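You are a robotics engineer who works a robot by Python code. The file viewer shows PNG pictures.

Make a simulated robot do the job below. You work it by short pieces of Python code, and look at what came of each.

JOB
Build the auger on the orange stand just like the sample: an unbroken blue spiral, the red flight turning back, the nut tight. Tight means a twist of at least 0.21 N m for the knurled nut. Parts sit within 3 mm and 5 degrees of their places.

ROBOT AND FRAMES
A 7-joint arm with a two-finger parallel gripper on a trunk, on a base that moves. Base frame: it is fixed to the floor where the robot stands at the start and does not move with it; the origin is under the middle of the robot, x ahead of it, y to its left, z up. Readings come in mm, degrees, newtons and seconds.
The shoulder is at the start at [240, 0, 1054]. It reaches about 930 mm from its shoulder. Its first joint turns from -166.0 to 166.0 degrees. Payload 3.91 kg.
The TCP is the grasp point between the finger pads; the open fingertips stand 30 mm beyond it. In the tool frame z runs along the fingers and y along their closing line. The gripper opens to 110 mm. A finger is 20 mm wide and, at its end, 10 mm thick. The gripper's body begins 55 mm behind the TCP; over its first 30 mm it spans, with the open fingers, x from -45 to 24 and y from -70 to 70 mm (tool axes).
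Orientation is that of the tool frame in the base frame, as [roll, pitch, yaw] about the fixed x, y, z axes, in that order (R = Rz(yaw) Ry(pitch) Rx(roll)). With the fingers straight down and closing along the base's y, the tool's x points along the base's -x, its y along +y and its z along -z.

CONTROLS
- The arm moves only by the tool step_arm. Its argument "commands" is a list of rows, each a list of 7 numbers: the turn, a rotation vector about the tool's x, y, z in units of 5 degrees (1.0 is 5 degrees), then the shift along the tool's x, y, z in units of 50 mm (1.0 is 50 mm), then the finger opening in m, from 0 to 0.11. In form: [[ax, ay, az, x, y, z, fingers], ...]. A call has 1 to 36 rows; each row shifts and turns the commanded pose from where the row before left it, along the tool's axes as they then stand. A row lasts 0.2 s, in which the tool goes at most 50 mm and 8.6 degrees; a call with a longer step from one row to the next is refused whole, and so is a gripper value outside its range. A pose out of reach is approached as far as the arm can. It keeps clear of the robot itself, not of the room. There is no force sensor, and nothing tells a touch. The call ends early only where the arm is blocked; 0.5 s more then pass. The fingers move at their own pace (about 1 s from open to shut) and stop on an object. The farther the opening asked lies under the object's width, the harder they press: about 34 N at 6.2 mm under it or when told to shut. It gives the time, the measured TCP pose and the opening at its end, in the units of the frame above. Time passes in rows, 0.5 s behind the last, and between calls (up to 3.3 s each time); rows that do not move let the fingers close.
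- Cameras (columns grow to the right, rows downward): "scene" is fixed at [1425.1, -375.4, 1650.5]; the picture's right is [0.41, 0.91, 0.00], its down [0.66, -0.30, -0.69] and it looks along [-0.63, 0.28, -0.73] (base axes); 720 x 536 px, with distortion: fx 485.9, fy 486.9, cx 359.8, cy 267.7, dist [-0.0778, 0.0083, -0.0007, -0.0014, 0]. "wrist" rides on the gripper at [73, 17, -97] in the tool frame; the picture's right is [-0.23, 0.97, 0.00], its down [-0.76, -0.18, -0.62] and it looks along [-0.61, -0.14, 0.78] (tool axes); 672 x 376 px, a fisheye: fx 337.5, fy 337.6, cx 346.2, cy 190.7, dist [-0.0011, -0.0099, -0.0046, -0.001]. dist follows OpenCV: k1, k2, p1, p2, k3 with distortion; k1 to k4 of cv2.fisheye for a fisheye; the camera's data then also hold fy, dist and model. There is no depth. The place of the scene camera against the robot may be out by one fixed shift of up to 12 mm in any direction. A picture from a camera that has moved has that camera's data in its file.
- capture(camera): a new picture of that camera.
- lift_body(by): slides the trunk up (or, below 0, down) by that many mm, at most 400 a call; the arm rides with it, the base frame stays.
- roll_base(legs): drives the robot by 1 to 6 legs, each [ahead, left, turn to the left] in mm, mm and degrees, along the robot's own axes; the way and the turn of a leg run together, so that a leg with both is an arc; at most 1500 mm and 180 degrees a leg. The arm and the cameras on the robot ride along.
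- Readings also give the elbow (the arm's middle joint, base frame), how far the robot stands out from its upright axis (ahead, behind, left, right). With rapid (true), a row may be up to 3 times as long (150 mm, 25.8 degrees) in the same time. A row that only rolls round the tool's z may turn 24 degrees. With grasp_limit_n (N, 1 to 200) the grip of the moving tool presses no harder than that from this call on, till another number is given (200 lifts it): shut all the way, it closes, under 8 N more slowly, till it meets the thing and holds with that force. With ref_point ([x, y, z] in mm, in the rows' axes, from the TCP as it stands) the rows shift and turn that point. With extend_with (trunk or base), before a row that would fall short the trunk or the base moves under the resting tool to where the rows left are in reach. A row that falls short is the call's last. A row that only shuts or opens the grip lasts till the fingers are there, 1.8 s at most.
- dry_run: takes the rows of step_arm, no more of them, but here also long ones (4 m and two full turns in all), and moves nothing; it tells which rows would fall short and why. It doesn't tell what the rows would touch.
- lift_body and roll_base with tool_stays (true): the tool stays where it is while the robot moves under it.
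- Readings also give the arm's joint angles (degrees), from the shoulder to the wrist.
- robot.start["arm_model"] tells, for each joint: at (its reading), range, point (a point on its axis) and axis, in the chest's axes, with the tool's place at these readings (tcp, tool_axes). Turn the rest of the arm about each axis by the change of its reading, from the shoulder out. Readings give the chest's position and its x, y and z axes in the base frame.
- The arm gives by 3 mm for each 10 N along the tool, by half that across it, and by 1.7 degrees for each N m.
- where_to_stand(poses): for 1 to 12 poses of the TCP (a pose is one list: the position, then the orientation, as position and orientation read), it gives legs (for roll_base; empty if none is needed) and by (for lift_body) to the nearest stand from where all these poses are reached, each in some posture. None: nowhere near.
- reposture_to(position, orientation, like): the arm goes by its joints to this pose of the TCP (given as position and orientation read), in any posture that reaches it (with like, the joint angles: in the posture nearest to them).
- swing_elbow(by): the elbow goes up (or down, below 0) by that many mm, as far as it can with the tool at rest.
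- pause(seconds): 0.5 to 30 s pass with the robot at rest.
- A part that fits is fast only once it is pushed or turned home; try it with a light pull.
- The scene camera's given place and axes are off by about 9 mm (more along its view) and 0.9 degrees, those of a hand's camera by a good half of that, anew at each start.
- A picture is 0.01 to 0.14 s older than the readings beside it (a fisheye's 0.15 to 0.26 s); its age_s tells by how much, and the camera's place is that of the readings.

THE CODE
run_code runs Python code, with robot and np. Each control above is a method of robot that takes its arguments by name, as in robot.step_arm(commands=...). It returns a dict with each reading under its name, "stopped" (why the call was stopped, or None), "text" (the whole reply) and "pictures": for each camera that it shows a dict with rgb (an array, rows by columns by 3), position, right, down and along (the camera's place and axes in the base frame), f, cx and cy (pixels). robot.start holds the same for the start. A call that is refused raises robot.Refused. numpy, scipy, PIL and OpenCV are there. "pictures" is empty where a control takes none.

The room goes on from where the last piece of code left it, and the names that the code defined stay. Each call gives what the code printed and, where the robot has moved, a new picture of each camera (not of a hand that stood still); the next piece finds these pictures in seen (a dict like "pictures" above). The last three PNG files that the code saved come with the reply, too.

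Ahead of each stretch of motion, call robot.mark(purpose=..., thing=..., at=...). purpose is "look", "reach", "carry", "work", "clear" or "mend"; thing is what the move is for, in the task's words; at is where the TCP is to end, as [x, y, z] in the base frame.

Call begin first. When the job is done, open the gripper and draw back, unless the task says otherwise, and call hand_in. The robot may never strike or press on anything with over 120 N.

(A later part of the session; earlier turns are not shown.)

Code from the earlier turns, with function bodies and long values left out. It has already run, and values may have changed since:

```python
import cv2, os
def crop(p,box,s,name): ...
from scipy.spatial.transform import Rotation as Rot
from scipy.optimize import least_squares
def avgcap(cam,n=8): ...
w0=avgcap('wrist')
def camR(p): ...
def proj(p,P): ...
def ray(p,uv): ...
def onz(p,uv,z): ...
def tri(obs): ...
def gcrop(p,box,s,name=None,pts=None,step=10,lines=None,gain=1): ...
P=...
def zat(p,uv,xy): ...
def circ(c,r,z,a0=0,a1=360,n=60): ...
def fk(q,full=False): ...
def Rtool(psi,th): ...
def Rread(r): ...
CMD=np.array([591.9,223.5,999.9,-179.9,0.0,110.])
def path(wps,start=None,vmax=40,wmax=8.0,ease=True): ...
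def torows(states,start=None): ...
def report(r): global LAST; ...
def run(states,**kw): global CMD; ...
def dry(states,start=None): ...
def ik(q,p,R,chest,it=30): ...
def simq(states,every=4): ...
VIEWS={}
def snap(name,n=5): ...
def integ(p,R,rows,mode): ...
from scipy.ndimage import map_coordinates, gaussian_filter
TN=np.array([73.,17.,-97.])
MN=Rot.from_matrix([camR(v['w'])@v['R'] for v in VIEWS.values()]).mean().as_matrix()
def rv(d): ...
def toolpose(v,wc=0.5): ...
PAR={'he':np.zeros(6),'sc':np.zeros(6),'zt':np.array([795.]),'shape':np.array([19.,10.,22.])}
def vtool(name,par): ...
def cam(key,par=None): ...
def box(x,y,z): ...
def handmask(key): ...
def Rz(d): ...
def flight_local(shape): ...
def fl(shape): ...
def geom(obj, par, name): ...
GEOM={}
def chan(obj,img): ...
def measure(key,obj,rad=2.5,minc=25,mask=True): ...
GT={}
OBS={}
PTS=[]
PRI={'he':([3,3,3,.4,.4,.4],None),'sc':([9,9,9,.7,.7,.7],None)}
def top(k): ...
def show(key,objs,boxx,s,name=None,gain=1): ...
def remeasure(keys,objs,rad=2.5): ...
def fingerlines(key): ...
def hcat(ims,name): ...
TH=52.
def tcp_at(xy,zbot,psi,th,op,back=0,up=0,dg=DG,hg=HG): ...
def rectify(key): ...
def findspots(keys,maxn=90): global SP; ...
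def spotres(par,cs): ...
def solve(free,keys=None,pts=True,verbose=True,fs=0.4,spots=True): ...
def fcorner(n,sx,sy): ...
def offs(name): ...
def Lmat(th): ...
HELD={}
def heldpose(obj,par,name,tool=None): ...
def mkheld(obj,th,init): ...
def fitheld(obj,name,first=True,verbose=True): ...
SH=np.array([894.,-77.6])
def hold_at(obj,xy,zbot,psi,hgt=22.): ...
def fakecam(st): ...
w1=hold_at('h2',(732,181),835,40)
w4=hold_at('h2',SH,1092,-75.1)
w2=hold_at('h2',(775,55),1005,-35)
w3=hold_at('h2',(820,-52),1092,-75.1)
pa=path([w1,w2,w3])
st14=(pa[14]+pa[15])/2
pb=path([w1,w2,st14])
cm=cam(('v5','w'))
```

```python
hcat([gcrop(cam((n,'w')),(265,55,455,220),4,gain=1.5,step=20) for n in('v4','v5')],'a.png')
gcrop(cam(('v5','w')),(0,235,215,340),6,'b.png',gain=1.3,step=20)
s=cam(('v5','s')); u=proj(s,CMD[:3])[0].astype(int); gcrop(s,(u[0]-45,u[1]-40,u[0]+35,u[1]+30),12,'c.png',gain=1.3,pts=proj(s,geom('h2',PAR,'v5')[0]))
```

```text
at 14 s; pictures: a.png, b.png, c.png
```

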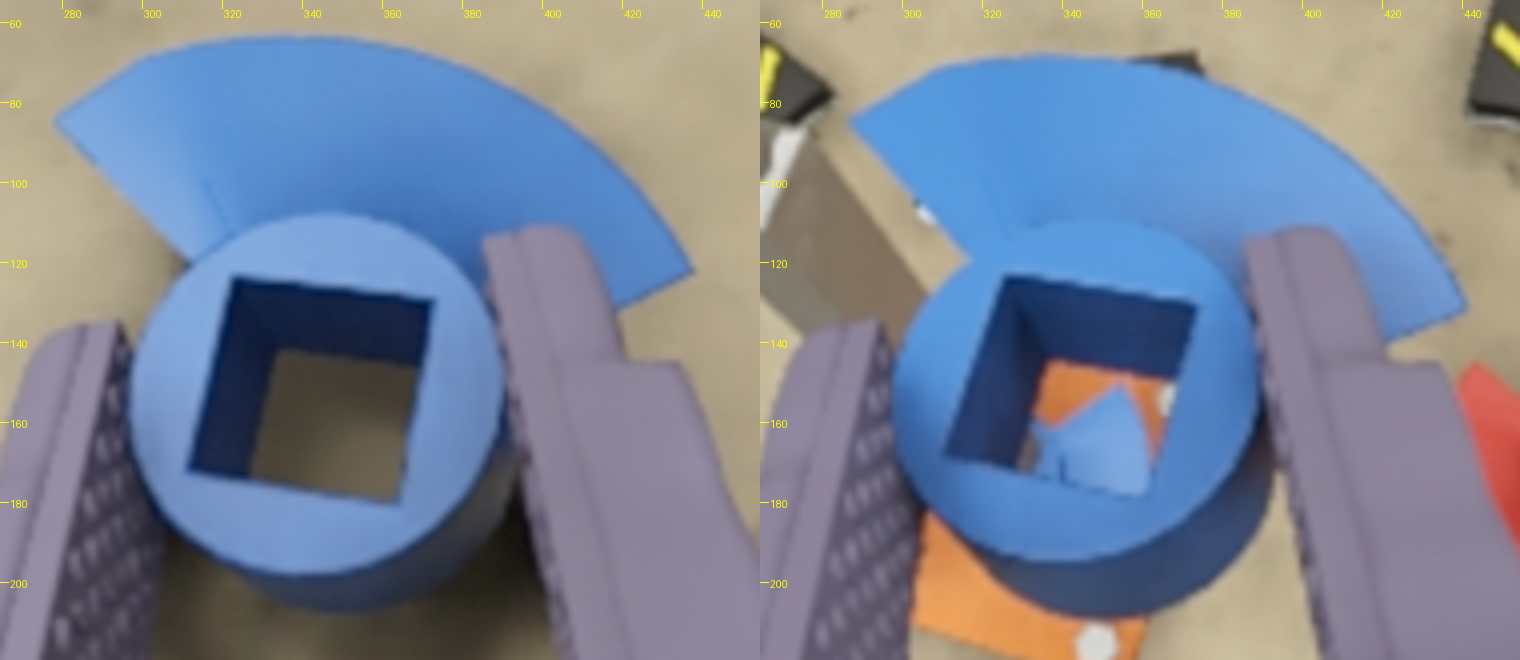

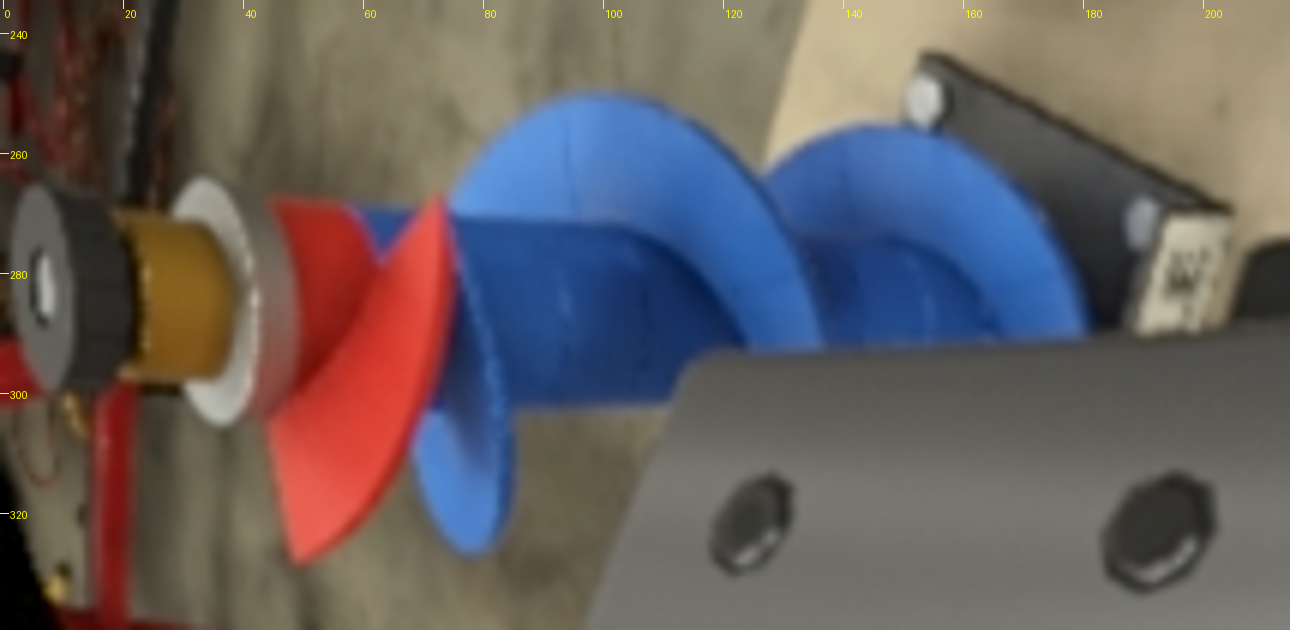

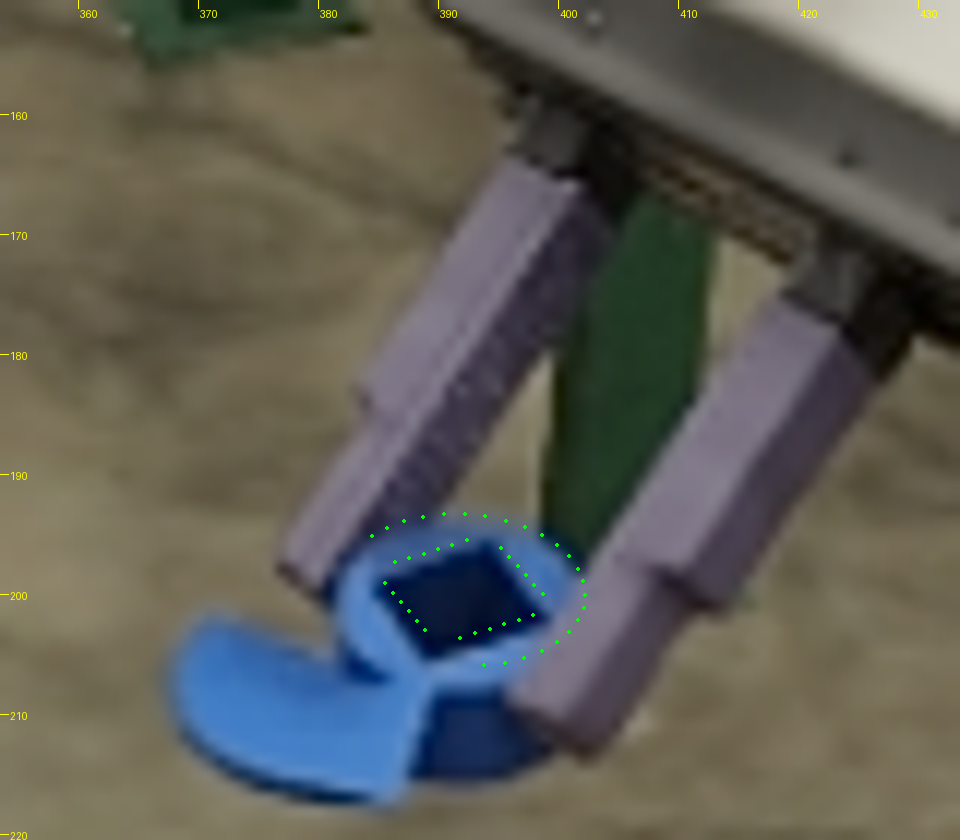

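```python
# full flight model, origin at the centre of the top face; blade along +x
PAR['blade']=np.array([45.,50.,-50.,-19.,36.]); PRI['blade']=([3,8,8,3,8],PAR['blade'].copy())  # radius, high angle, low angle, z of low end's top, angle where it goes flat
def fullmodel(par,hand=1):
    Rh,a,hh=par['shape']; Rb,ah,al,zl,af=par['blade']; X=[];N=[];T=[];K=[]
    for z,kk in((0,0),(-hh,1)):
        for k in range(4):
            c,s=np.cos(k*np.pi/2),np.sin(k*np.pi/2)
            for t in np.linspace(-.8,.8,9): X.append([a*(c-s*t),a*(s+c*t),z]); N.append([-c,-s,0]); T.append([-s,c,0]); K.append(kk)
    for z,kk in((0,2),(-hh,3)):
        for an in np.radians(np.linspace(60,300,31)):
            c,s=np.cos(an),np.sin(an); X.append([Rh*c,Rh*s,z]); N.append([c,s,0]); T.append([-s,c,0]); K.append(kk)
    for t in np.linspace(0.04,0.96,22):
        an=np.radians(al+t*(af-al)); c,s=np.cos(an),np.sin(an); X.append([Rb*c,Rb*s,zl*(1-t)]); N.append([c,s,0]); T.append([-s,c,-zl/(Rb*np.radians(af-al))]); K.append(4)
    for an,z,sg,kk in((ah,0,1,5),(al,zl,-1,6)):
        c,s=np.cos(np.radians(an)),np.sin(np.radians(an))
        for r in np.linspace(22,42.5,10): X.append([r*c,r*s,z]); N.append([-s*sg,c*sg,0]); T.append([c,s,0]); K.append(kk)
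    m=np.array([1,hand,1]); return np.array(X)*m,np.array(N,float)*m,np.array(T,float)*m,np.array(K)
KIND=fullmodel(PAR)[3]
def mkheld(obj,th,init,hand=1,sig=(5,5,5,10,10,10)):
    HELD[obj]=th; PAR[obj]=np.array(init,float); PRI[obj]=(list(sig),np.array(init,float))
    def gm(par,name):
        c,M=heldpose(obj,par,name); X,N,T,K=fullmodel(par,hand); return X@M.T+c,N@M.T
    def gt(par,name):
        c,M=heldpose(obj,par,name); return fullmodel(par,hand)[2]@M.T
    GEOM[obj]=gm; GT[obj]=gt; HAND[obj]=hand
HAND={}
def fingermask(key,dil=3):
    v=VIEWS[key[0]]; cm=cam(key); p,R=vtool(key[0],PAR); o=v['open']/2+0.8; m=np.zeros(cm['rgb'].shape[:2],np.uint8)
    for s in(1,-1):
        for b in (box([-9.5,9.5],[s*o,s*(o+10)],[0,29.4]),box([-9.5,9.5],[s*o,s*(o+15)],[-55,2])):
            cv2.fillConvexPoly(m,cv2.convexHull(proj(cm,b@R.T+p).round().astype(np.int32)),1)
    return cv2.dilate(m,np.ones((2*dil+1,)*2,np.uint8))
def measure_held(name,obj,rad):
    key=(name,'w'); cm=cam(key); X,N=geom(obj,PAR,name); T=GT[obj](PAR,name); uv=proj(cm,X); c,M=heldpose(obj,PAR,name)
    n=proj(cm,X+.5*N)-uv; t=proj(cm,X+.5*T)-uv; nn=np.c_[-t[:,1],t[:,0]]; nn*=np.sign((nn*n).sum(1))[:,None]; n=nn/np.linalg.norm(nn,axis=1)[:,None]
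    o=(cm['position']-c)@M; Xl=(X-c)@M; Nl=N@M; Rh,a,hh=PAR['shape']; fm=fingermask(key); img=cm['f32']; s=np.arange(-rad-1,rad+1.01,.2); out=[]
    def azh(Q): return np.degrees(np.arctan2(Q[1]*HAND[obj],Q[0]))
    for i in range(len(X)):
        k=KIND[i]; d=o-Xl[i]; Q=Xl[i]+d*(-Xl[i,2]/d[2])
        if k==1 and (Nl[i]@d/np.linalg.norm(d)<0.04 or np.abs(Q[:2]).max()>a-1.2): continue
        if k==3:
            if Nl[i]@d/np.linalg.norm(d)<0.07: continue
            if any(-58<azh(q)<58 for q in (Xl[i]+d*(f*hh/d[2]) for f in(0,.3,.6,1))): continue
        if k in(4,6) and np.hypot(*Q[:2])<Rh+1.5: continue
        u,v=uv[i]
        if not(4<u<667 and 4<v<262) or fm[int(round(v)),int(round(u))]: continue
        pr=np.array([map_coordinates(img[...,ch],[v+s*n[i,1],u+s*n[i,0]],order=1) for ch in range(3)])
        own=(pr[2]-pr[0]) if HAND[obj]>0 else (pr[0]-pr[1])
        pr=(pr[2] if HAND[obj]>0 else pr[0]) if k in(0,2) else own
        g=gaussian_filter(pr[:-10]-pr[10:],1.5,mode='nearest'); j=g.argmax()
        if j==0 or j==len(g)-1 or g[j]<14: continue
        off=s[5+j]+.2*.5*(g[j-1]-g[j+1])/(g[j-1]-2*g[j]+g[j+1]-1e-9); out.append((i,*(uv[i]+off*n[i]),*n[i]))
    return np.array(out).reshape(-1,5)
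def fitheld(obj,name,rads=(6,4,2.5,1.5),extra=[],verbose=True):
    key=(name,'w')
    for rad in rads:
        OBS[(key,obj)]=measure_held(name,obj,rad); solve([obj]+extra,[(key,obj)],pts=False,spots=False,verbose=verbose and rad==rads[-1],fs=max(.3,rad/4))
def showheld(obj,name,out=None,boxx=(255,50,465,260),s=4):
    key=(name,'w'); o=OBS[(key,obj)]; return gcrop(cam(key),boxx,s,out,pts=proj(cam(key),geom(obj,PAR,name)[0][o[:,0].astype(int)]),gain=1.4,step=20)
OBS.pop((('v4','w'),'h2'))
mkheld('h2a',TH,[16.6,.15,-9,-19.7,0,0],sig=(5,5,.3,10,.15,.15)); fitheld('h2a','v4',extra=['blade','shape'])
mkheld('h2',TH,[18,.15,-9,-23,0,9]); fitheld('h2','v5')
hcat([showheld('h2a','v4',boxx=(265,55,455,220)),showheld('h2','v5',boxx=(265,55,455,220))],'a.png')
```

```text
h2a [ 16.5    0.18  -9.   -20.35  -0.     0.04] +- [0.13 0.07 0.3  0.43 0.13 0.14]
blade [ 44.81  53.16 -48.14 -20.09  36.26] +- [0.71 0.46 7.17 2.14 3.48]
shape [18.71 10.59 21.64] +- [0.08 0.05 0.33]
{'v4w:h2a': (105, 0.2)} spot rms None
h2 [ 17.61   0.26 -10.25 -24.2   -0.31   5.93] +- [0.09 0.07 0.26 0.18 0.21 0.2 ]
{'v5w:h2': (108, 0.29)} spot rms None
at 14 s; pictures: a.png
```

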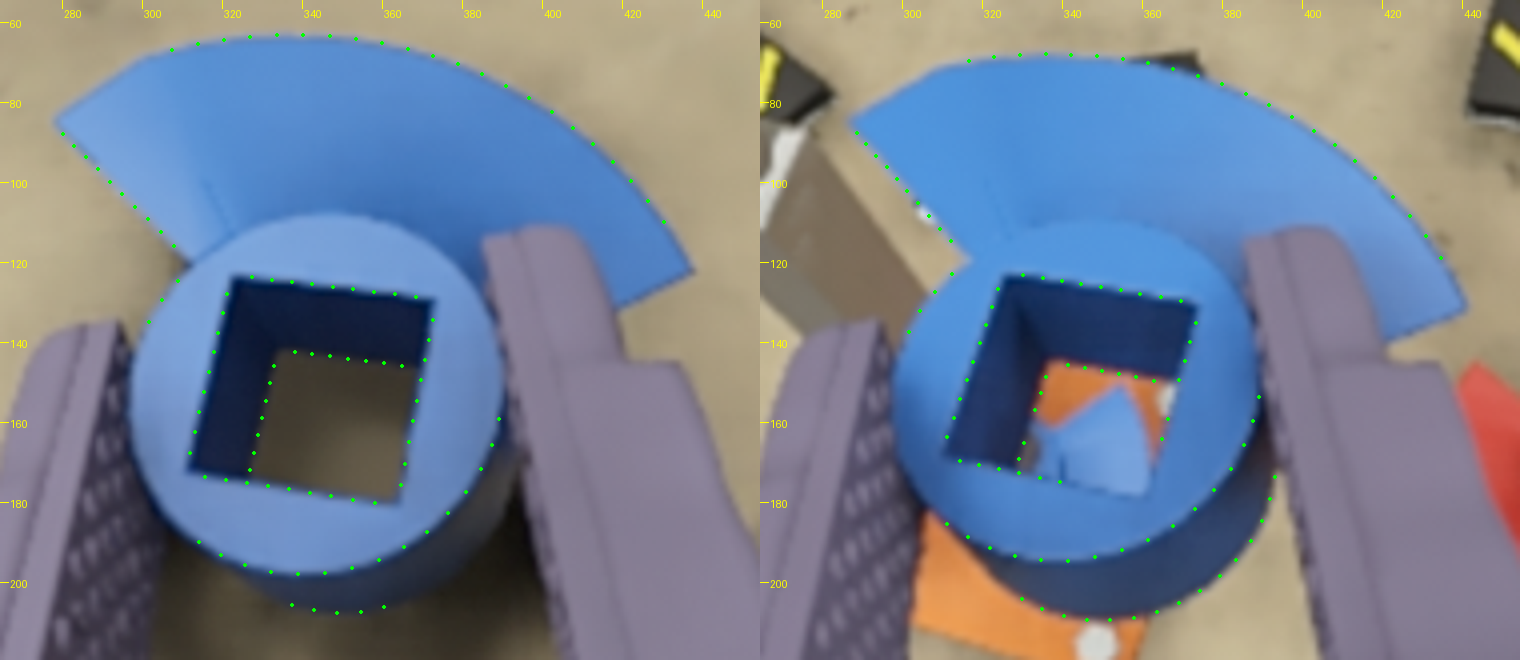

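```python
PAR['shaft']=np.array([894.,-77.6,-4.8]); PRI['shaft']=([10,10,5],PAR['shaft'].copy())
PAR['sdim']=np.array([10.,1026.,7.5,1058.,1079.,5.]); PRI['sdim']=([.5,5,1,5,5,1],PAR['sdim'].copy()) # half width, z of chamfer foot, round r, round top, tip z, tip face r
def shaftmodel(par,campos):
    x,y,ga=par['shaft']; w,zc,rr,zr,ztip,rt=par['sdim']; M=Rz(ga); o=(campos-[x,y,0])@M; X=[];T=[];K=[];V=[]
    fv=[(o[:2]@np.array(n)-w)>1.0 for n in((1,0),(0,1),(-1,0),(0,-1))]
    for k,(sx,sy) in enumerate(((1,1),(-1,1),(-1,-1),(1,-1))):
        for dz in (4,8,13,19,26,35,45,60,80,105,135,170): X.append([sx*w,sy*w,zc-dz]);T.append([0,0,1]);K.append(0);V.append(fv[k]!=fv[(k+1)%4] or (fv[k] and fv[(k+1)%4]))
    for k in range(4):
        c,s=np.cos(k*np.pi/2),np.sin(k*np.pi/2)
        for t in np.linspace(-.7,.7,6): X.append([w*(c-s*t),w*(s+c*t),zc]);T.append([-s,c,0]);K.append(1);V.append(fv[k])
    a0=np.arctan2(o[1],o[0]); da=np.arccos(min(rr/np.hypot(*o[:2]),1))
    for sg in(1,-1):
        for dz in(4,8,12,16,20): X.append([rr*np.cos(a0+sg*da),rr*np.sin(a0+sg*da),zr-dz]);T.append([0,0,1]);K.append(2);V.append(True)
    for an in np.radians(np.arange(0,360,22.5)): X.append([rt*np.cos(an),rt*np.sin(an),ztip]);T.append([-np.sin(an),np.cos(an),0]);K.append(3);V.append(True)
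    return np.array(X,float)@M.T+[x,y,0],np.array(T,float)@M.T,np.array(K),np.array(V)
for c_ in 'ws':
    GEOM['shaft'+c_]=(lambda c_:lambda par,name:(shaftmodel(par,cam((name,c_),par)['position'])[0],None))(c_)
def colormask(key,dil=2):
    im=cam(key)['f32']; r,g_,b=im[...,0],im[...,1],im[...,2]
    m=((b>r*1.25)&(b>40))|((r>1.9*g_)&(r>60))
    return cv2.dilate(m.astype(np.uint8),np.ones((2*dil+1,)*2,np.uint8))
def measure_shaft(key,rad,zmin=850,kinds=(0,1,2,3)):
    cm=cam(key); X,T,K,V=shaftmodel(PAR,cm['position']); uv=proj(cm,X); t=proj(cm,X+.5*T)-uv; n=np.c_[-t[:,1],t[:,0]]; n/=np.linalg.norm(n,axis=1)[:,None]
    m=colormask(key)|(fingermask(key) if key[1]=='w' else handmask(key)); s=np.arange(-rad-1,rad+1.01,.2); out=[]; H,W=m.shape
    if key[1]=='w': m=m|((np.arange(H)[:,None]>np.interp(np.arange(W),[0,110,240,400,595,672],[376,290,282,262,219,300])-2))
    for i in range(len(X)):
        u,v=uv[i]
        if not V[i] or K[i] not in kinds or X[i,2]<zmin or not(4<u<W-5 and 4<v<H-5) or m[int(round(v)),int(round(u))]: continue
        pr=np.array([map_coordinates(cm['f32'][...,ch],[v+s*n[i,1],u+s*n[i,0]],order=1) for ch in range(3)])
        g=gaussian_filter(np.linalg.norm(pr[:,:-10]-pr[:,10:],axis=0),1.5,mode='nearest'); j=g.argmax()
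        if j==0 or j==len(g)-1 or g[j]<12: continue
        off=s[5+j]+.2*.5*(g[j-1]-g[j+1])/(g[j-1]-2*g[j]+g[j+1]-1e-9); out.append((i,*(uv[i]+off*n[i]),*n[i]))
    return np.array(out).reshape(-1,5)
def showshaft(key,boxx,s,out=None):
    o=OBS[(key,'shaft'+key[1])]; return gcrop(cam(key),boxx,s,out,pts=proj(cam(key),geom('shaft'+key[1],PAR,key[0])[0][o[:,0].astype(int)]),gain=1.3,step=20)
def spt(f): return lambda par:np.r_[par['shaft'][:2],0]+Rz(par['shaft'][2])@np.array(f(par['sdim']),float)
nP=len(PTS)
PTS+= [(('v5','w'),spt(lambda d:[0,0,d[4]]),np.array([225.2,58.5]),.7),(('v0','s'),spt(lambda d:[0,0,d[4]]),np.array([389.6,242.7]),.4),
 (('v5','w'),spt(lambda d:[d[0],d[0],d[1]]),np.array([242.5,106.9]),1),(('v5','w'),spt(lambda d:[-d[0],d[0],d[1]]),np.array([265.2,111.9]),1),(('v5','w'),spt(lambda d:[-d[0],-d[0],d[1]]),np.array([276.6,87.8]),1)]
for k in ['b2','b5','b6','b7','red']: remeasure([('v5','w')],[k],4)
KEYS=[('v0','s')]+[(n,'w') for n in VIEWS]
FREE=['he','sc','zt','shape','fp','shaft','sdim','h2','h2a','blade']+list(P)+['n_'+n for n in VIEWS]
solve(FREE,verbose=False)
for it in range(2):
    for k in ['b2','b6','b7','red']: remeasure([('v5','w')],[k],1.5)
    OBS.pop((('v5','w'),'b5'),None)
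    for key in [('v5','w'),('v0','s')]: OBS[(key,'shaft'+key[1])]=measure_shaft(key,2.0 if key[1]=='w' else 1.2)
    if it==0: findspots(KEYS,120)
    solve(FREE,verbose=2*it)
hcat([showshaft(('v5','w'),(205,40,320,150),8),showshaft(('v0','s'),(370,235,405,335),9)],'a.png')
```

```text
spots 74 {('v0', 's'): 61, ('v0', 'w'): 32, ('v1', 'w'): 20, ('v2', 'w'): 20, ('v4', 'w'): 11, ('v3', 'w'): 7, ('v5', 'w'): 42}
he [-2.41 -0.04  3.59  0.04 -0.08 -0.45] +- [0.35 0.21 0.43 0.06 0.05 0.09]
sc [ 10.67 -11.44   3.39  -0.83  -0.42   0.82] +- [1.86 1.72 1.66 0.06 0.08 0.07]
zt [798.72] +- [0.57]
shape [18.81 10.48 21.79] +- [0.05 0.04 0.11]
fp [ 0.86 29.53  9.34] +- [0.24 0.49 0.17]
shaft [894.96 -79.36  -5.43] +- [0.59 0.55 0.98]
sdim [   9.88 1030.05    7.89 1058.   1079.94    4.94] +- [0.09 0.62 0.13 5.   0.56 0.11]
h2 [ 17.79   0.17 -10.28 -24.07  -0.21   5.59] +- [0.28 0.16 0.43 0.39 0.25 0.24]
h2a [ 16.62   0.09  -8.88 -20.28   0.05  -0.06] +- [0.26 0.15 0.28 0.36 0.13 0.13]
blade [ 45.18  53.08 -46.67 -20.78  39.33] +- [0.61 0.35 6.75 2.05 2.19]
b1 [729.18 185.41  23.45] +- [0.29 0.24 0.66]
b2 [ 823.29 -319.54  -11.37] +- [0.83 0.94 2.22]
b3 [901.91  42.96 170.89] +- [0.58 0.45 1.54]
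b4 [907.32 139.7  176.98] +- [0.57 0.41 2.02]
b5 [1010.92   23.73  111.63] +- [0.76 0.61 2.67]
b6 [1071.92  -85.36  -49.62] +- [0.88 0.75 2.17]
b7 [1124.55   30.89  -74.64] +- [0.91 0.74 2.29]
b8 [ 997.72 -371.9    95.62] +- [1.08 1.11 2.97]
red [ 722.04 -123.1    23.01] +- [0.52 0.57 1.72]
n_v0 [-0.09 -0.25  0.25 -0.04 -0.    0.06] +- [0.38 0.34 0.35 0.06 0.07 0.05]
n_v1 [-0.41 -0.72  0.13 -0.07 -0.06  0.04] +- [0.31 0.34 0.38 0.07 0.06 0.05]
n_v2 [-1.05  0.41  0.23  0.02  0.07 -0.36] +- [0.29 0.29 0.31 0.07 0.08 0.06]
n_v3 [ 0.04  0.04 -0.14  0.03  0.    0.1 ] +- [0.28 0.31 0.33 0.08 0.08 0.06]
n_v4 [ 1.21  0.12 -0.06 -0.01 -0.03  0.03] +- [0.3  0.31 0.34 0.09 0.09 0.07]
n_v5 [ 0.26  0.45 -0.46 -0.02  0.03  0.03] +- [0.4  0.42 0.38 0.07 0.07 0.06]
{'v0s:b1': (47, 0.49), 'v0s:b2': (47, 0.39), 'v0s:b3': (46, 0.27), 'v0s:b4': (47, 0.22), 'v0s:b5': (47, 0.12), 'v0s:b6': (47, 0.18), 'v0s:b7': (47, 0.17), 'v0s:b8': (47, 0.1), 'v0s:red': (47, 0.39), 'v0w:b1': (47, 0.26), 'v0w:b2': (44, 0.57), 'v0w:red': (47, 0.46), 'v1w:b1': (41, 0.15), 'v1w:b3': (47, 0.39), 'v1w:b4': (47, 0.31), 'v1w:b5': (47, 0.34), 'v2w:b1': (47, 0.18), 'v3w:b1': (47, 0.23), 'v3w:b3': (19, 0.15), 'v4w:h2a': (105, 0.28), 'v5w:h2': (108, 0.32), 'v5w:b2': (47, 0.4), 'v5w:b6': (47, 0.22), 'v5w:b7': (47, 0.34), 'v5w:red': (47, 0.22), 'v5w:shaftw': (49, 0.22), 'v0s:shafts': (68, 0.21)} spot rms 0.3347101151548255
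at 14 s; pictures: a.png
```

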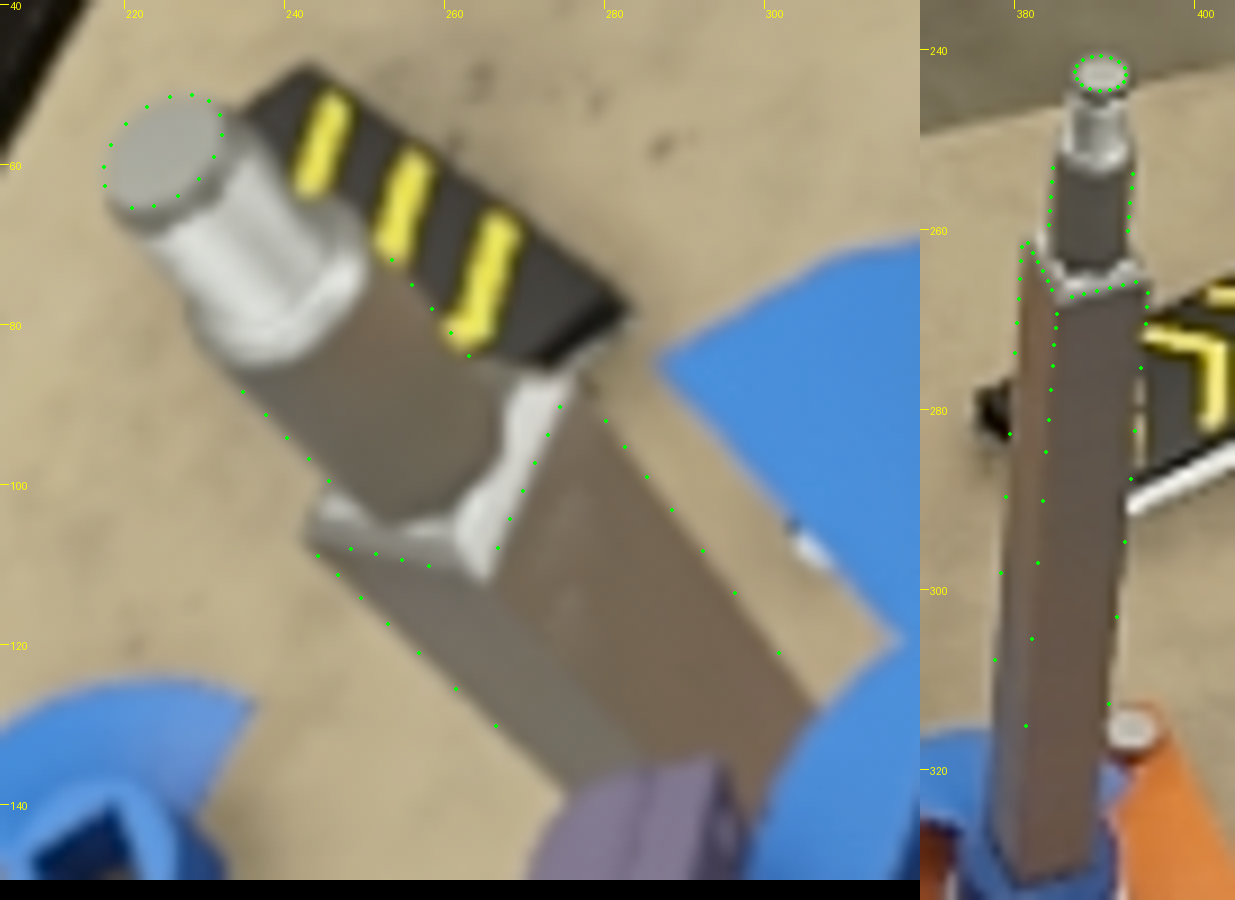

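```python
def place(obj,xy,zbot,beta,psi0,op=0,hgt=22.):
    def f(a):
        c,M=heldpose(obj,PAR,None,(np.zeros(3),Rtool(a[0],a[1]))); return Rot.from_matrix(M@Rz(beta).T).as_rotvec()
    a=least_squares(f,[psi0,HELD[obj]]).x; c,M=heldpose(obj,PAR,None,(np.zeros(3),Rtool(*a)))
    return np.r_[np.array([xy[0],xy[1],zbot+hgt])-(c-M[:,2]*hgt/2+np.array([0,0,hgt/2])),a,op]
def fix(st,off): s=np.array(st,float); s[:3]-=off; return s
print([x.round(2) for x in offs('v4')],[x.round(2) for x in offs('v5')])
OFF=offs('v5')[0]; GAM=-5.1
g=fix(place('h2',PAR['shaft'][:2],1090,GAM-90,-70),OFF); print(g)
m=(CMD+g)/2; m[2]=g[2]+1; m[3:5]=g[3:5]
run(path([m,g],vmax=30)); snap('v6'); PAR['n_v6']=np.zeros(6)
mkheld('h2b',TH,PAR['h2']); fitheld('h2b','v6',rads=(4,2.5,1.5))
OBS[(('v6','w'),'shaftw')]=measure_shaft(('v6','w'),3)
hcat([showheld('h2b','v6',boxx=(265,55,455,270)),showshaft(('v6','w'),(310,170,420,280),7)],'a.png')
```

```text
[array([ 0.83, -2.16, -1.09]), array([ 0.04, -0.14,  0.1 ])] [array([-1.08, -0.93, -1.03]), array([0.06, 0.05, 0.02])]
[ 889.83297906  -60.78904853 1121.53158583  -71.01690704   57.59209702
    0.        ]
t 15.3 stopped None pos [890.0, -61.8, 1120.0] dpos [ 0.2 -1.  -1.5] drot [0.05 0.13 0.15] open 36.6 q [-44.1, 95.8, 69.8, 70.6, 52.3, 67.8, 44.0] elbow [518.9, 224.8, 1101.2] chest [139.1, -0.1, 1052.6]
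h2b [ 17.71   0.11 -10.13 -24.12  -0.1    5.71] +- [0.09 0.07 0.25 0.18 0.21 0.19]
{'v6w:h2b': (107, 0.3)} spot rms None
at 15 s; pictures: scene, wrist, a.png
```

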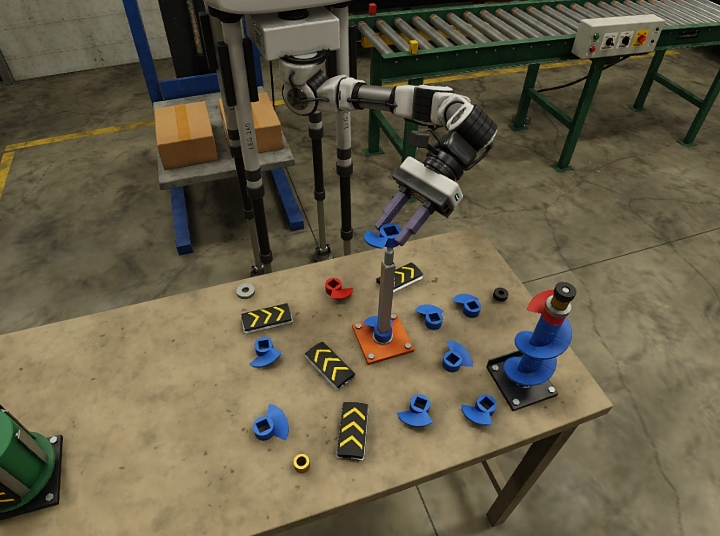

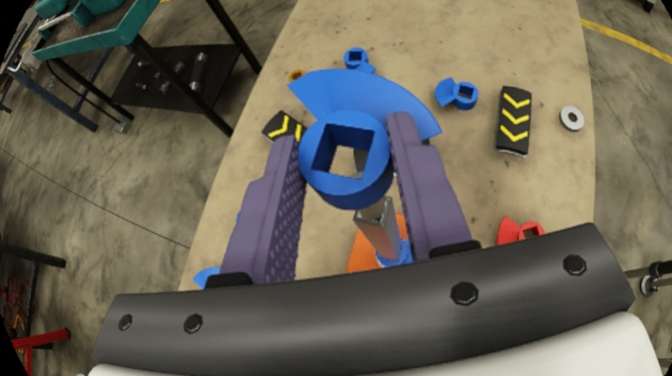

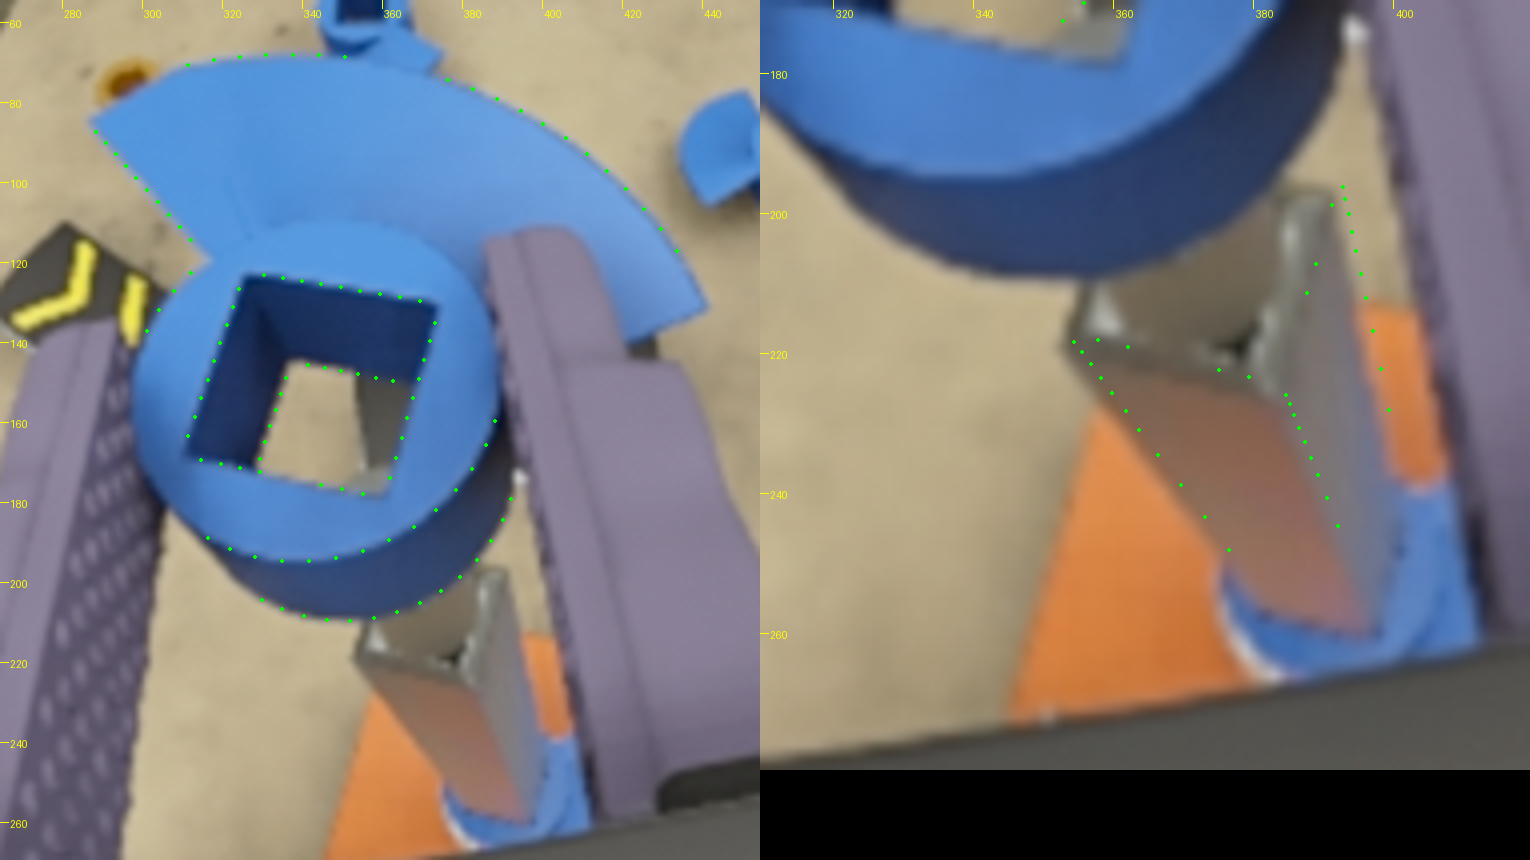

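```python
def relshaft(obj,name):
    c,M=heldpose(obj,PAR,name); b=c-22*M[:,2]; be=np.degrees(np.arctan2(M[1,0],M[0,0]))
    print('hub top',c.round(1),'bottom-shaft',(b[:2]-PAR['shaft'][:2]).round(2),'top-shaft',(c[:2]-PAR['shaft'][:2]).round(2),'zbot',b[2].round(1),'beta',be.round(1),'tilt',np.degrees(M[:2,2]).round(1))
def locview(name,objs=(),rads=(3,1.5),zmin=930,verbose=False):
    key=(name,'w')
    for rad in rads:
        OBS[(key,'shaftw')]=measure_shaft(key,rad,zmin); remeasure([key],objs,rad)
        solve(['n_'+name],[(key,o) for o in ('shaftw',*objs)],pts=False,spots=False,verbose=2 if verbose and rad==rads[-1] else 0)
locview('v6',['b2','b8'],verbose=True); relshaft('h2b','v6'); print(offs('v6'))
OFF=offs('v6')[0]
g=fix(place('h2b',PAR['shaft'][:2],1040,GAM-90,-70),OFF); print(g-CMD)
g1=g.copy(); g1[2]=CMD[2]-12
run(path([g1,g],vmax=16)); snap('v7'); PAR['n_v7']=np.zeros(6)
mkheld('h2c',TH,PAR['h2b']); fitheld('h2c','v7',rads=(2.5,1.5)); locview('v7',['b2'],verbose=True); relshaft('h2c','v7')
hcat([showheld('h2c','v7',boxx=(265,55,455,270)),showshaft(('v7','w'),(295,110,420,260),6)],'a.png')
```

```text
n_v6 [-0.57 -1.03 -0.06 -0.05  0.08 -0.01] +- [0.19 0.25 0.41 0.05 0.06 0.05]
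{'v6w:shaftw': (30, 0.3), 'v6w:b2': (47, 0.39), 'v6w:b8': (47, 0.38)} spot rms None
hub top [ 896.8  -80.6 1111.7] bottom-shaft [ 1.75 -1.25] top-shaft [ 1.86 -1.28] zbot 1089.7 beta -95.0 tilt [ 0.3 -0.1]
(array([ 0.80668341, -2.30572731, -1.42114198]), array([-0.00258962,  0.16132178,  0.15077692]))
[-1.84111291e+00  1.31547797e+00 -4.97921680e+01  3.79047590e-02
  1.22194984e-01  0.00000000e+00]
t 16.7 stopped None pos [888.5, -59.8, 1070.9] dpos [ 0.5 -0.3 -0.8] drot [0.2  0.07 0.08] open 36.6 q [-46.2, 91.3, 71.9, 75.0, 54.5, 64.6, 45.3] elbow [510.9, 234.4, 1076.2] chest [139.1, -0.1, 1052.6]
h2c [ 17.66   0.1   -9.87 -24.08  -0.2    6.06] +- [0.09 0.07 0.27 0.18 0.23 0.2 ]
{'v7w:h2c': (91, 0.26)} spot rms None
n_v7 [-0.2  -0.93  0.19 -0.1  -0.06  0.06] +- [0.26 0.32 0.44 0.06 0.08 0.07]
{'v7w:shaftw': (10, 0.29), 'v7w:b2': (47, 0.34)} spot rms None
hub top [ 894.8  -78.6 1062.6] bottom-shaft [-0.29  0.87] top-shaft [-0.18  0.74] zbot 1040.6 beta -94.9 tilt [ 0.3 -0.3]
at 17 s; pictures: scene, wrist, a.png
```

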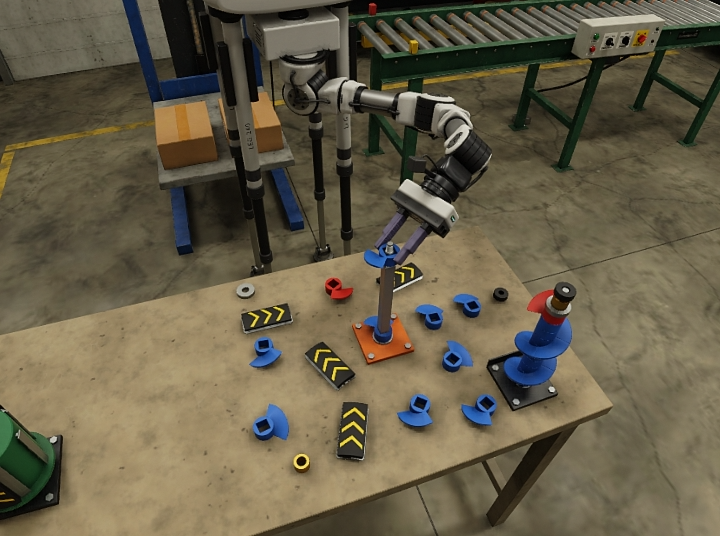

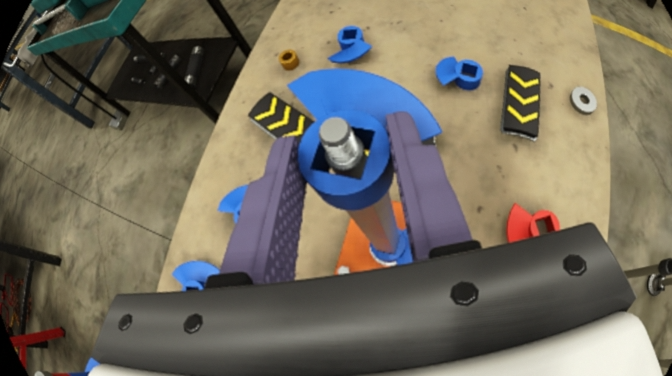

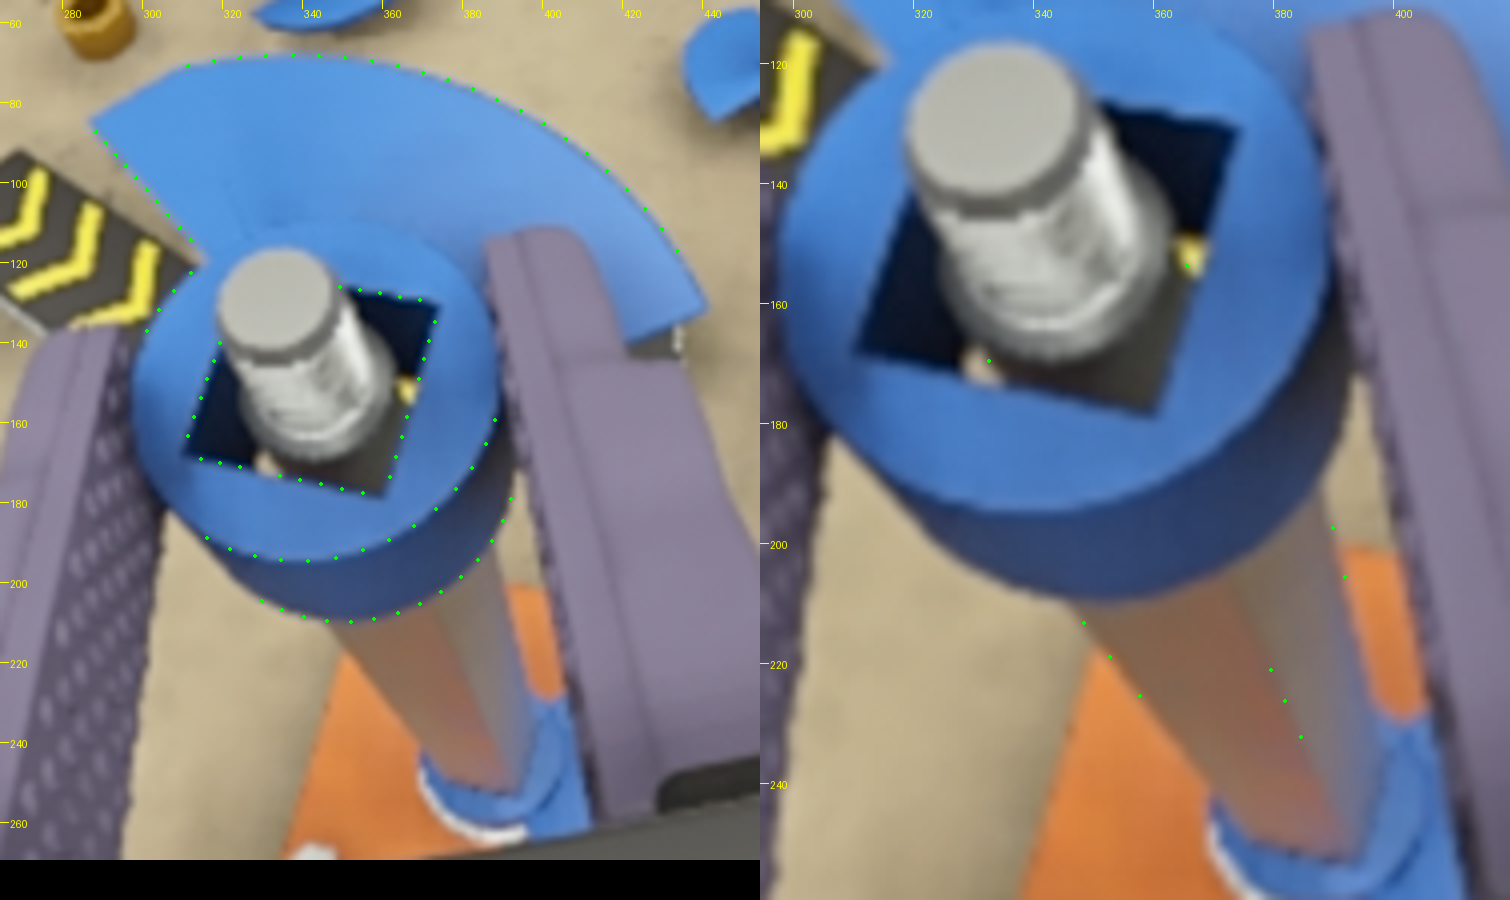

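```python
def measure_shaft(key,rad,zmin=850,kinds=(0,1,2,3),tip=None):
    cm=cam(key); X,T,K,V=shaftmodel(PAR,cm['position']); uv=proj(cm,X); t=proj(cm,X+.5*T)-uv; n=np.c_[-t[:,1],t[:,0]]; n/=np.linalg.norm(n,axis=1)[:,None]
    m=colormask(key,1)|(fingermask(key) if key[1]=='w' else handmask(key)); s=np.arange(-rad-1,rad+1.01,.2); out=[]; H,W=m.shape
    if key[1]=='w': m=m|((np.arange(H)[:,None]>np.interp(np.arange(W),[0,110,240,400,595,672],[376,290,282,262,219,300])-2))
    cen=uv[K==3].mean(0); tipvis=4<cen[0]<W-5 and 4<cen[1]<H-5 and not m[int(cen[1]),int(cen[0])]
    for i in range(len(X)):
        u,v=uv[i]
        if not V[i] or K[i] not in kinds or X[i,2]<zmin or not(4<u<W-5 and 4<v<H-5): continue
        if (K[i]==3 and not tipvis) or (K[i]!=3 and m[int(round(v)),int(round(u))]): continue
        pr=np.array([map_coordinates(cm['f32'][...,ch],[v+s*n[i,1],u+s*n[i,0]],order=1) for ch in range(3)])
        g=gaussian_filter(np.linalg.norm(pr[:,:-10]-pr[:,10:],axis=0),1.5,mode='nearest'); j=g.argmax()
        if j==0 or j==len(g)-1 or g[j]<12: continue
        off=s[5+j]+.2*.5*(g[j-1]-g[j+1])/(g[j-1]-2*g[j]+g[j+1]-1e-9); out.append((i,*(uv[i]+off*n[i]),*n[i]))
    return np.array(out).reshape(-1,5)
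locview('v7',['b2','b8'],verbose=True); relshaft('h2c','v7')
for n in ['v6','v7']: remeasure([(n,'w')],['b2','b8'],1.5)
KEYS=[('v0','s')]+[(n,'w') for n in VIEWS]; findspots(KEYS,120)
FREE=['he','sc','zt','shape','fp','shaft','sdim','h2','h2a','h2b','h2c','blade']+list(P)+['n_'+n for n in VIEWS]
solve(FREE,verbose=2); relshaft('h2b','v6'); relshaft('h2c','v7'); print(offs('v7'))
cm=cam(('v7','w')); L=[proj(cm,circ(PAR['shaft'],18.8,z)) for z in(833,)]+[proj(cm,circ(PAR['shaft'],5,PAR['sdim'][4])),proj(cm,circ(PAR['shaft'],8,1059))]
L.append(proj(cm,np.array([[-10,-10,0],[-10,10,0],[10,10,0]])@Rz(GAM).T+[*PAR['shaft'][:2],833]))
gcrop(cm,(295,110,420,270),7,'a.png',lines=L)
```

```text
n_v7 [ 0.25 -1.56  0.71  0.05  0.02  0.08] +- [0.14 0.17 0.33 0.03 0.05 0.05]
{'v7w:shaftw': (28, 0.29), 'v7w:b2': (47, 0.33), 'v7w:b8': (47, 0.39)} spot rms None
hub top [ 895.2  -79.2 1063. ] bottom-shaft [0.11 0.31] top-shaft [0.26 0.14] zbot 1041.0 beta -94.9 tilt [ 0.4 -0.5]
spots 120 {('v0', 's'): 103, ('v0', 'w'): 34, ('v1', 'w'): 19, ('v2', 'w'): 20, ('v4', 'w'): 12, ('v6', 'w'): 64, ('v7', 'w'): 68, ('v5', 'w'): 41, ('v3', 'w'): 10}
he [-2.49 -0.14  4.02  0.06 -0.1  -0.4 ] +- [0.3  0.18 0.36 0.05 0.04 0.07]
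sc [10.14 -8.98  1.1  -0.86 -0.35  0.86] +- [1.16 1.27 1.24 0.05 0.06 0.05]
zt [798.81] +- [0.53]
shape [18.77 10.48 21.8 ] +- [0.04 0.03 0.1 ]
fp [ 0.77 29.65  9.34] +- [0.22 0.48 0.16]
shaft [895.16 -78.52  -5.01] +- [0.35 0.38 0.45]
sdim [   9.88 1029.74    7.81 1058.02 1079.48    5.  ] +- [0.06 0.56 0.1  5.   0.49 0.06]
h2 [ 17.93   0.22 -10.41 -24.09  -0.24   5.54] +- [0.27 0.15 0.42 0.31 0.24 0.23]
h2a [ 16.74   0.12  -8.95 -20.28   0.05  -0.06] +- [0.25 0.14 0.28 0.29 0.13 0.13]
h2b [ 17.85   0.16 -10.27 -24.14  -0.13   5.68] +- [0.27 0.15 0.42 0.3  0.24 0.22]
h2c [ 17.81   0.14  -9.99 -24.08  -0.22   6.02] +- [0.27 0.15 0.43 0.3  0.27 0.22]
blade [ 45.21  53.14 -46.28 -20.94  40.07] +- [0.46 0.26 5.75 1.68 1.66]
b1 [729.07 185.51  23.53] +- [0.27 0.23 0.65]
b2 [ 823.69 -318.26  -10.64] +- [0.53 0.63 1.47]
b3 [901.62  43.56 170.96] +- [0.43 0.34 1.54]
b4 [906.88 140.09 177.05] +- [0.45 0.33 2.03]
b5 [1010.41   24.49  111.72] +- [0.54 0.46 2.68]
b6 [1071.48  -84.22  -49.56] +- [0.57 0.54 2.18]
b7 [1123.82   31.81  -74.57] +- [0.62 0.54 2.3 ]
b8 [ 997.81 -370.47   95.82] +- [0.66 0.77 1.87]
red [ 722.38 -122.33   23.1 ] +- [0.36 0.4  1.72]
n_v0 [ 0.01 -0.36  0.04 -0.02 -0.01  0.08] +- [0.37 0.33 0.34 0.06 0.07 0.05]
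n_v1 [-0.33 -0.67  0.09 -0.09 -0.04  0.05] +- [0.3  0.34 0.38 0.07 0.06 0.05]
n_v2 [-1.11  0.5   0.21  0.04  0.07 -0.35] +- [0.29 0.28 0.3  0.07 0.08 0.05]
n_v3 [-0.07  0.07 -0.09  0.03  0.01  0.11] +- [0.27 0.31 0.31 0.08 0.08 0.06]
n_v4 [ 1.12  0.18  0.04 -0.   -0.02  0.03] +- [0.28 0.31 0.31 0.09 0.09 0.07]
n_v5 [ 0.46  1.2  -0.7  -0.    0.04  0.05] +- [0.28 0.27 0.29 0.05 0.05 0.05]
n_v6 [-0.37 -0.39 -0.28 -0.02  0.03 -0.07] +- [0.31 0.32 0.32 0.05 0.05 0.05]
n_v7 [ 0.25 -0.48  0.65  0.02 -0.04  0.04] +- [0.29 0.3  0.27 0.05 0.05 0.05]
0.3091770121616698 spot rms 0.31504407244950045
hub top [ 897.1  -80.1 1111.4] bottom-shaft [ 1.85 -1.59] top-shaft [ 1.95 -1.62] zbot 1089.4 beta -95.1 tilt [ 0.3 -0.1]
hub top [ 895.3  -78.3 1062.9] bottom-shaft [0.03 0.39] top-shaft [0.15 0.24] zbot 1040.9 beta -94.9 tilt [ 0.3 -0.4]
(array([ 1.03627948, -1.20972096, -0.64029686]), array([0.17983543, 0.00596734, 0.1638036 ]))
at 17 s; pictures: a.png
```

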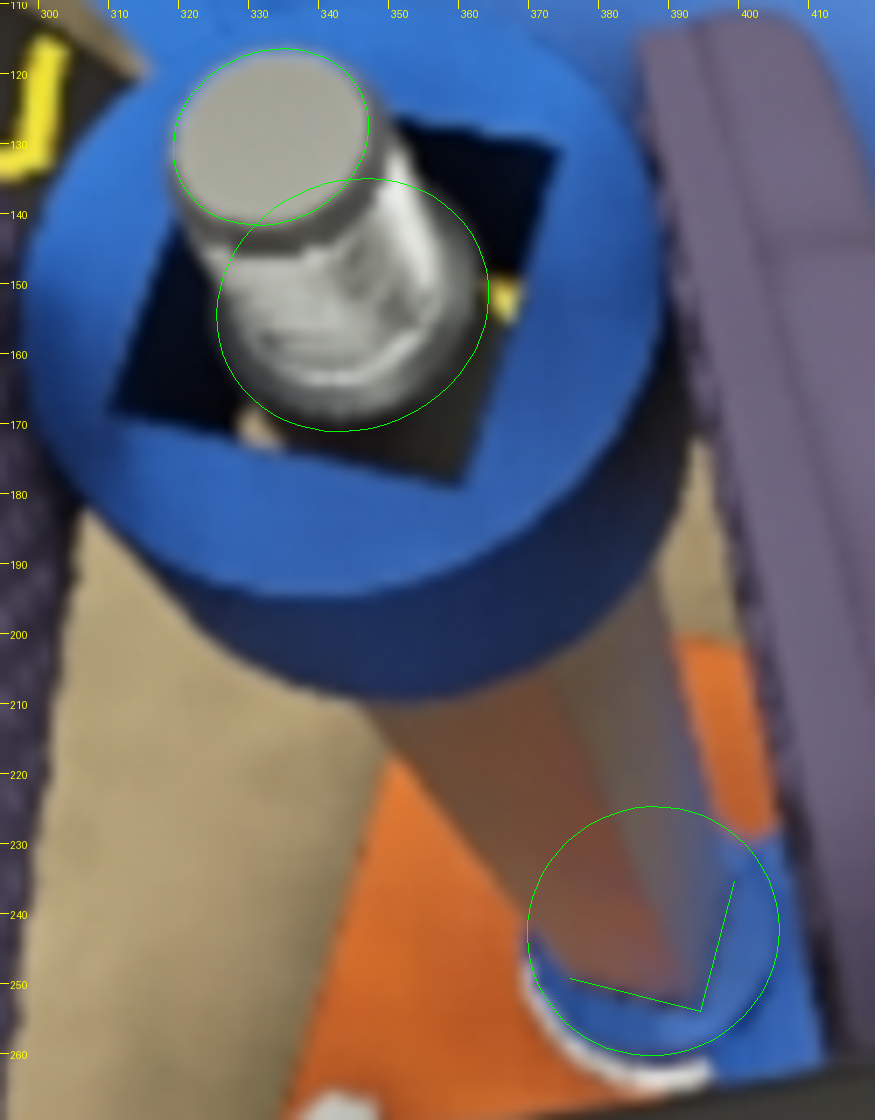

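```python
GAM=-5.0
g=CMD.copy(); g[1]-=0.3; g[2]-=32
run(path([g],vmax=8)); snap('v8'); PAR['n_v8']=np.zeros(6)
mkheld('h2d',TH,PAR['h2c']); fitheld('h2d','v8',rads=(2.5,1.5)); locview('v8',['b2','b8']); relshaft('h2d','v8'); print(offs('v8'))
s=cam(('v0','s')); SH=PAR['shaft'][:2].copy()
L=[proj(s,circ(SH,18.8,z,-120,70)) for z in(811,833)]+[proj(s,circ(SH,45,np.linspace(812,833,60),175-47,175+45))]
gcrop(s,(355,305,405,350),18,'a.png',lines=L,gain=1.4)
```

```text
t 18.3 stopped None pos [889.0, -60.0, 1038.8] dpos [ 1.  -0.2 -0.9] drot [ 0.19  0.12 -0.11] open 36.6 q [-46.8, 88.5, 73.4, 76.4, 55.8, 63.0, 46.7] elbow [513.9, 240.5, 1052.2] chest [138.8, -0.0, 1052.6]
h2d [ 17.75   0.13 -10.09 -23.76  -0.34   5.85] +- [0.1  0.08 0.33 0.23 0.29 0.22]
{'v8w:h2d': (79, 0.42)} spot rms None
hub top [ 895.6  -78.3 1030.9] bottom-shaft [0.25 0.25] top-shaft [0.4  0.22] zbot 1008.9 beta -94.6 tilt [ 0.4 -0.1]
(array([ 1.32408374, -0.94229174, -0.55739575]), array([0.05284394, 0.01419892, 0.11769928]))
at 18 s; pictures: scene, wrist, a.png
```

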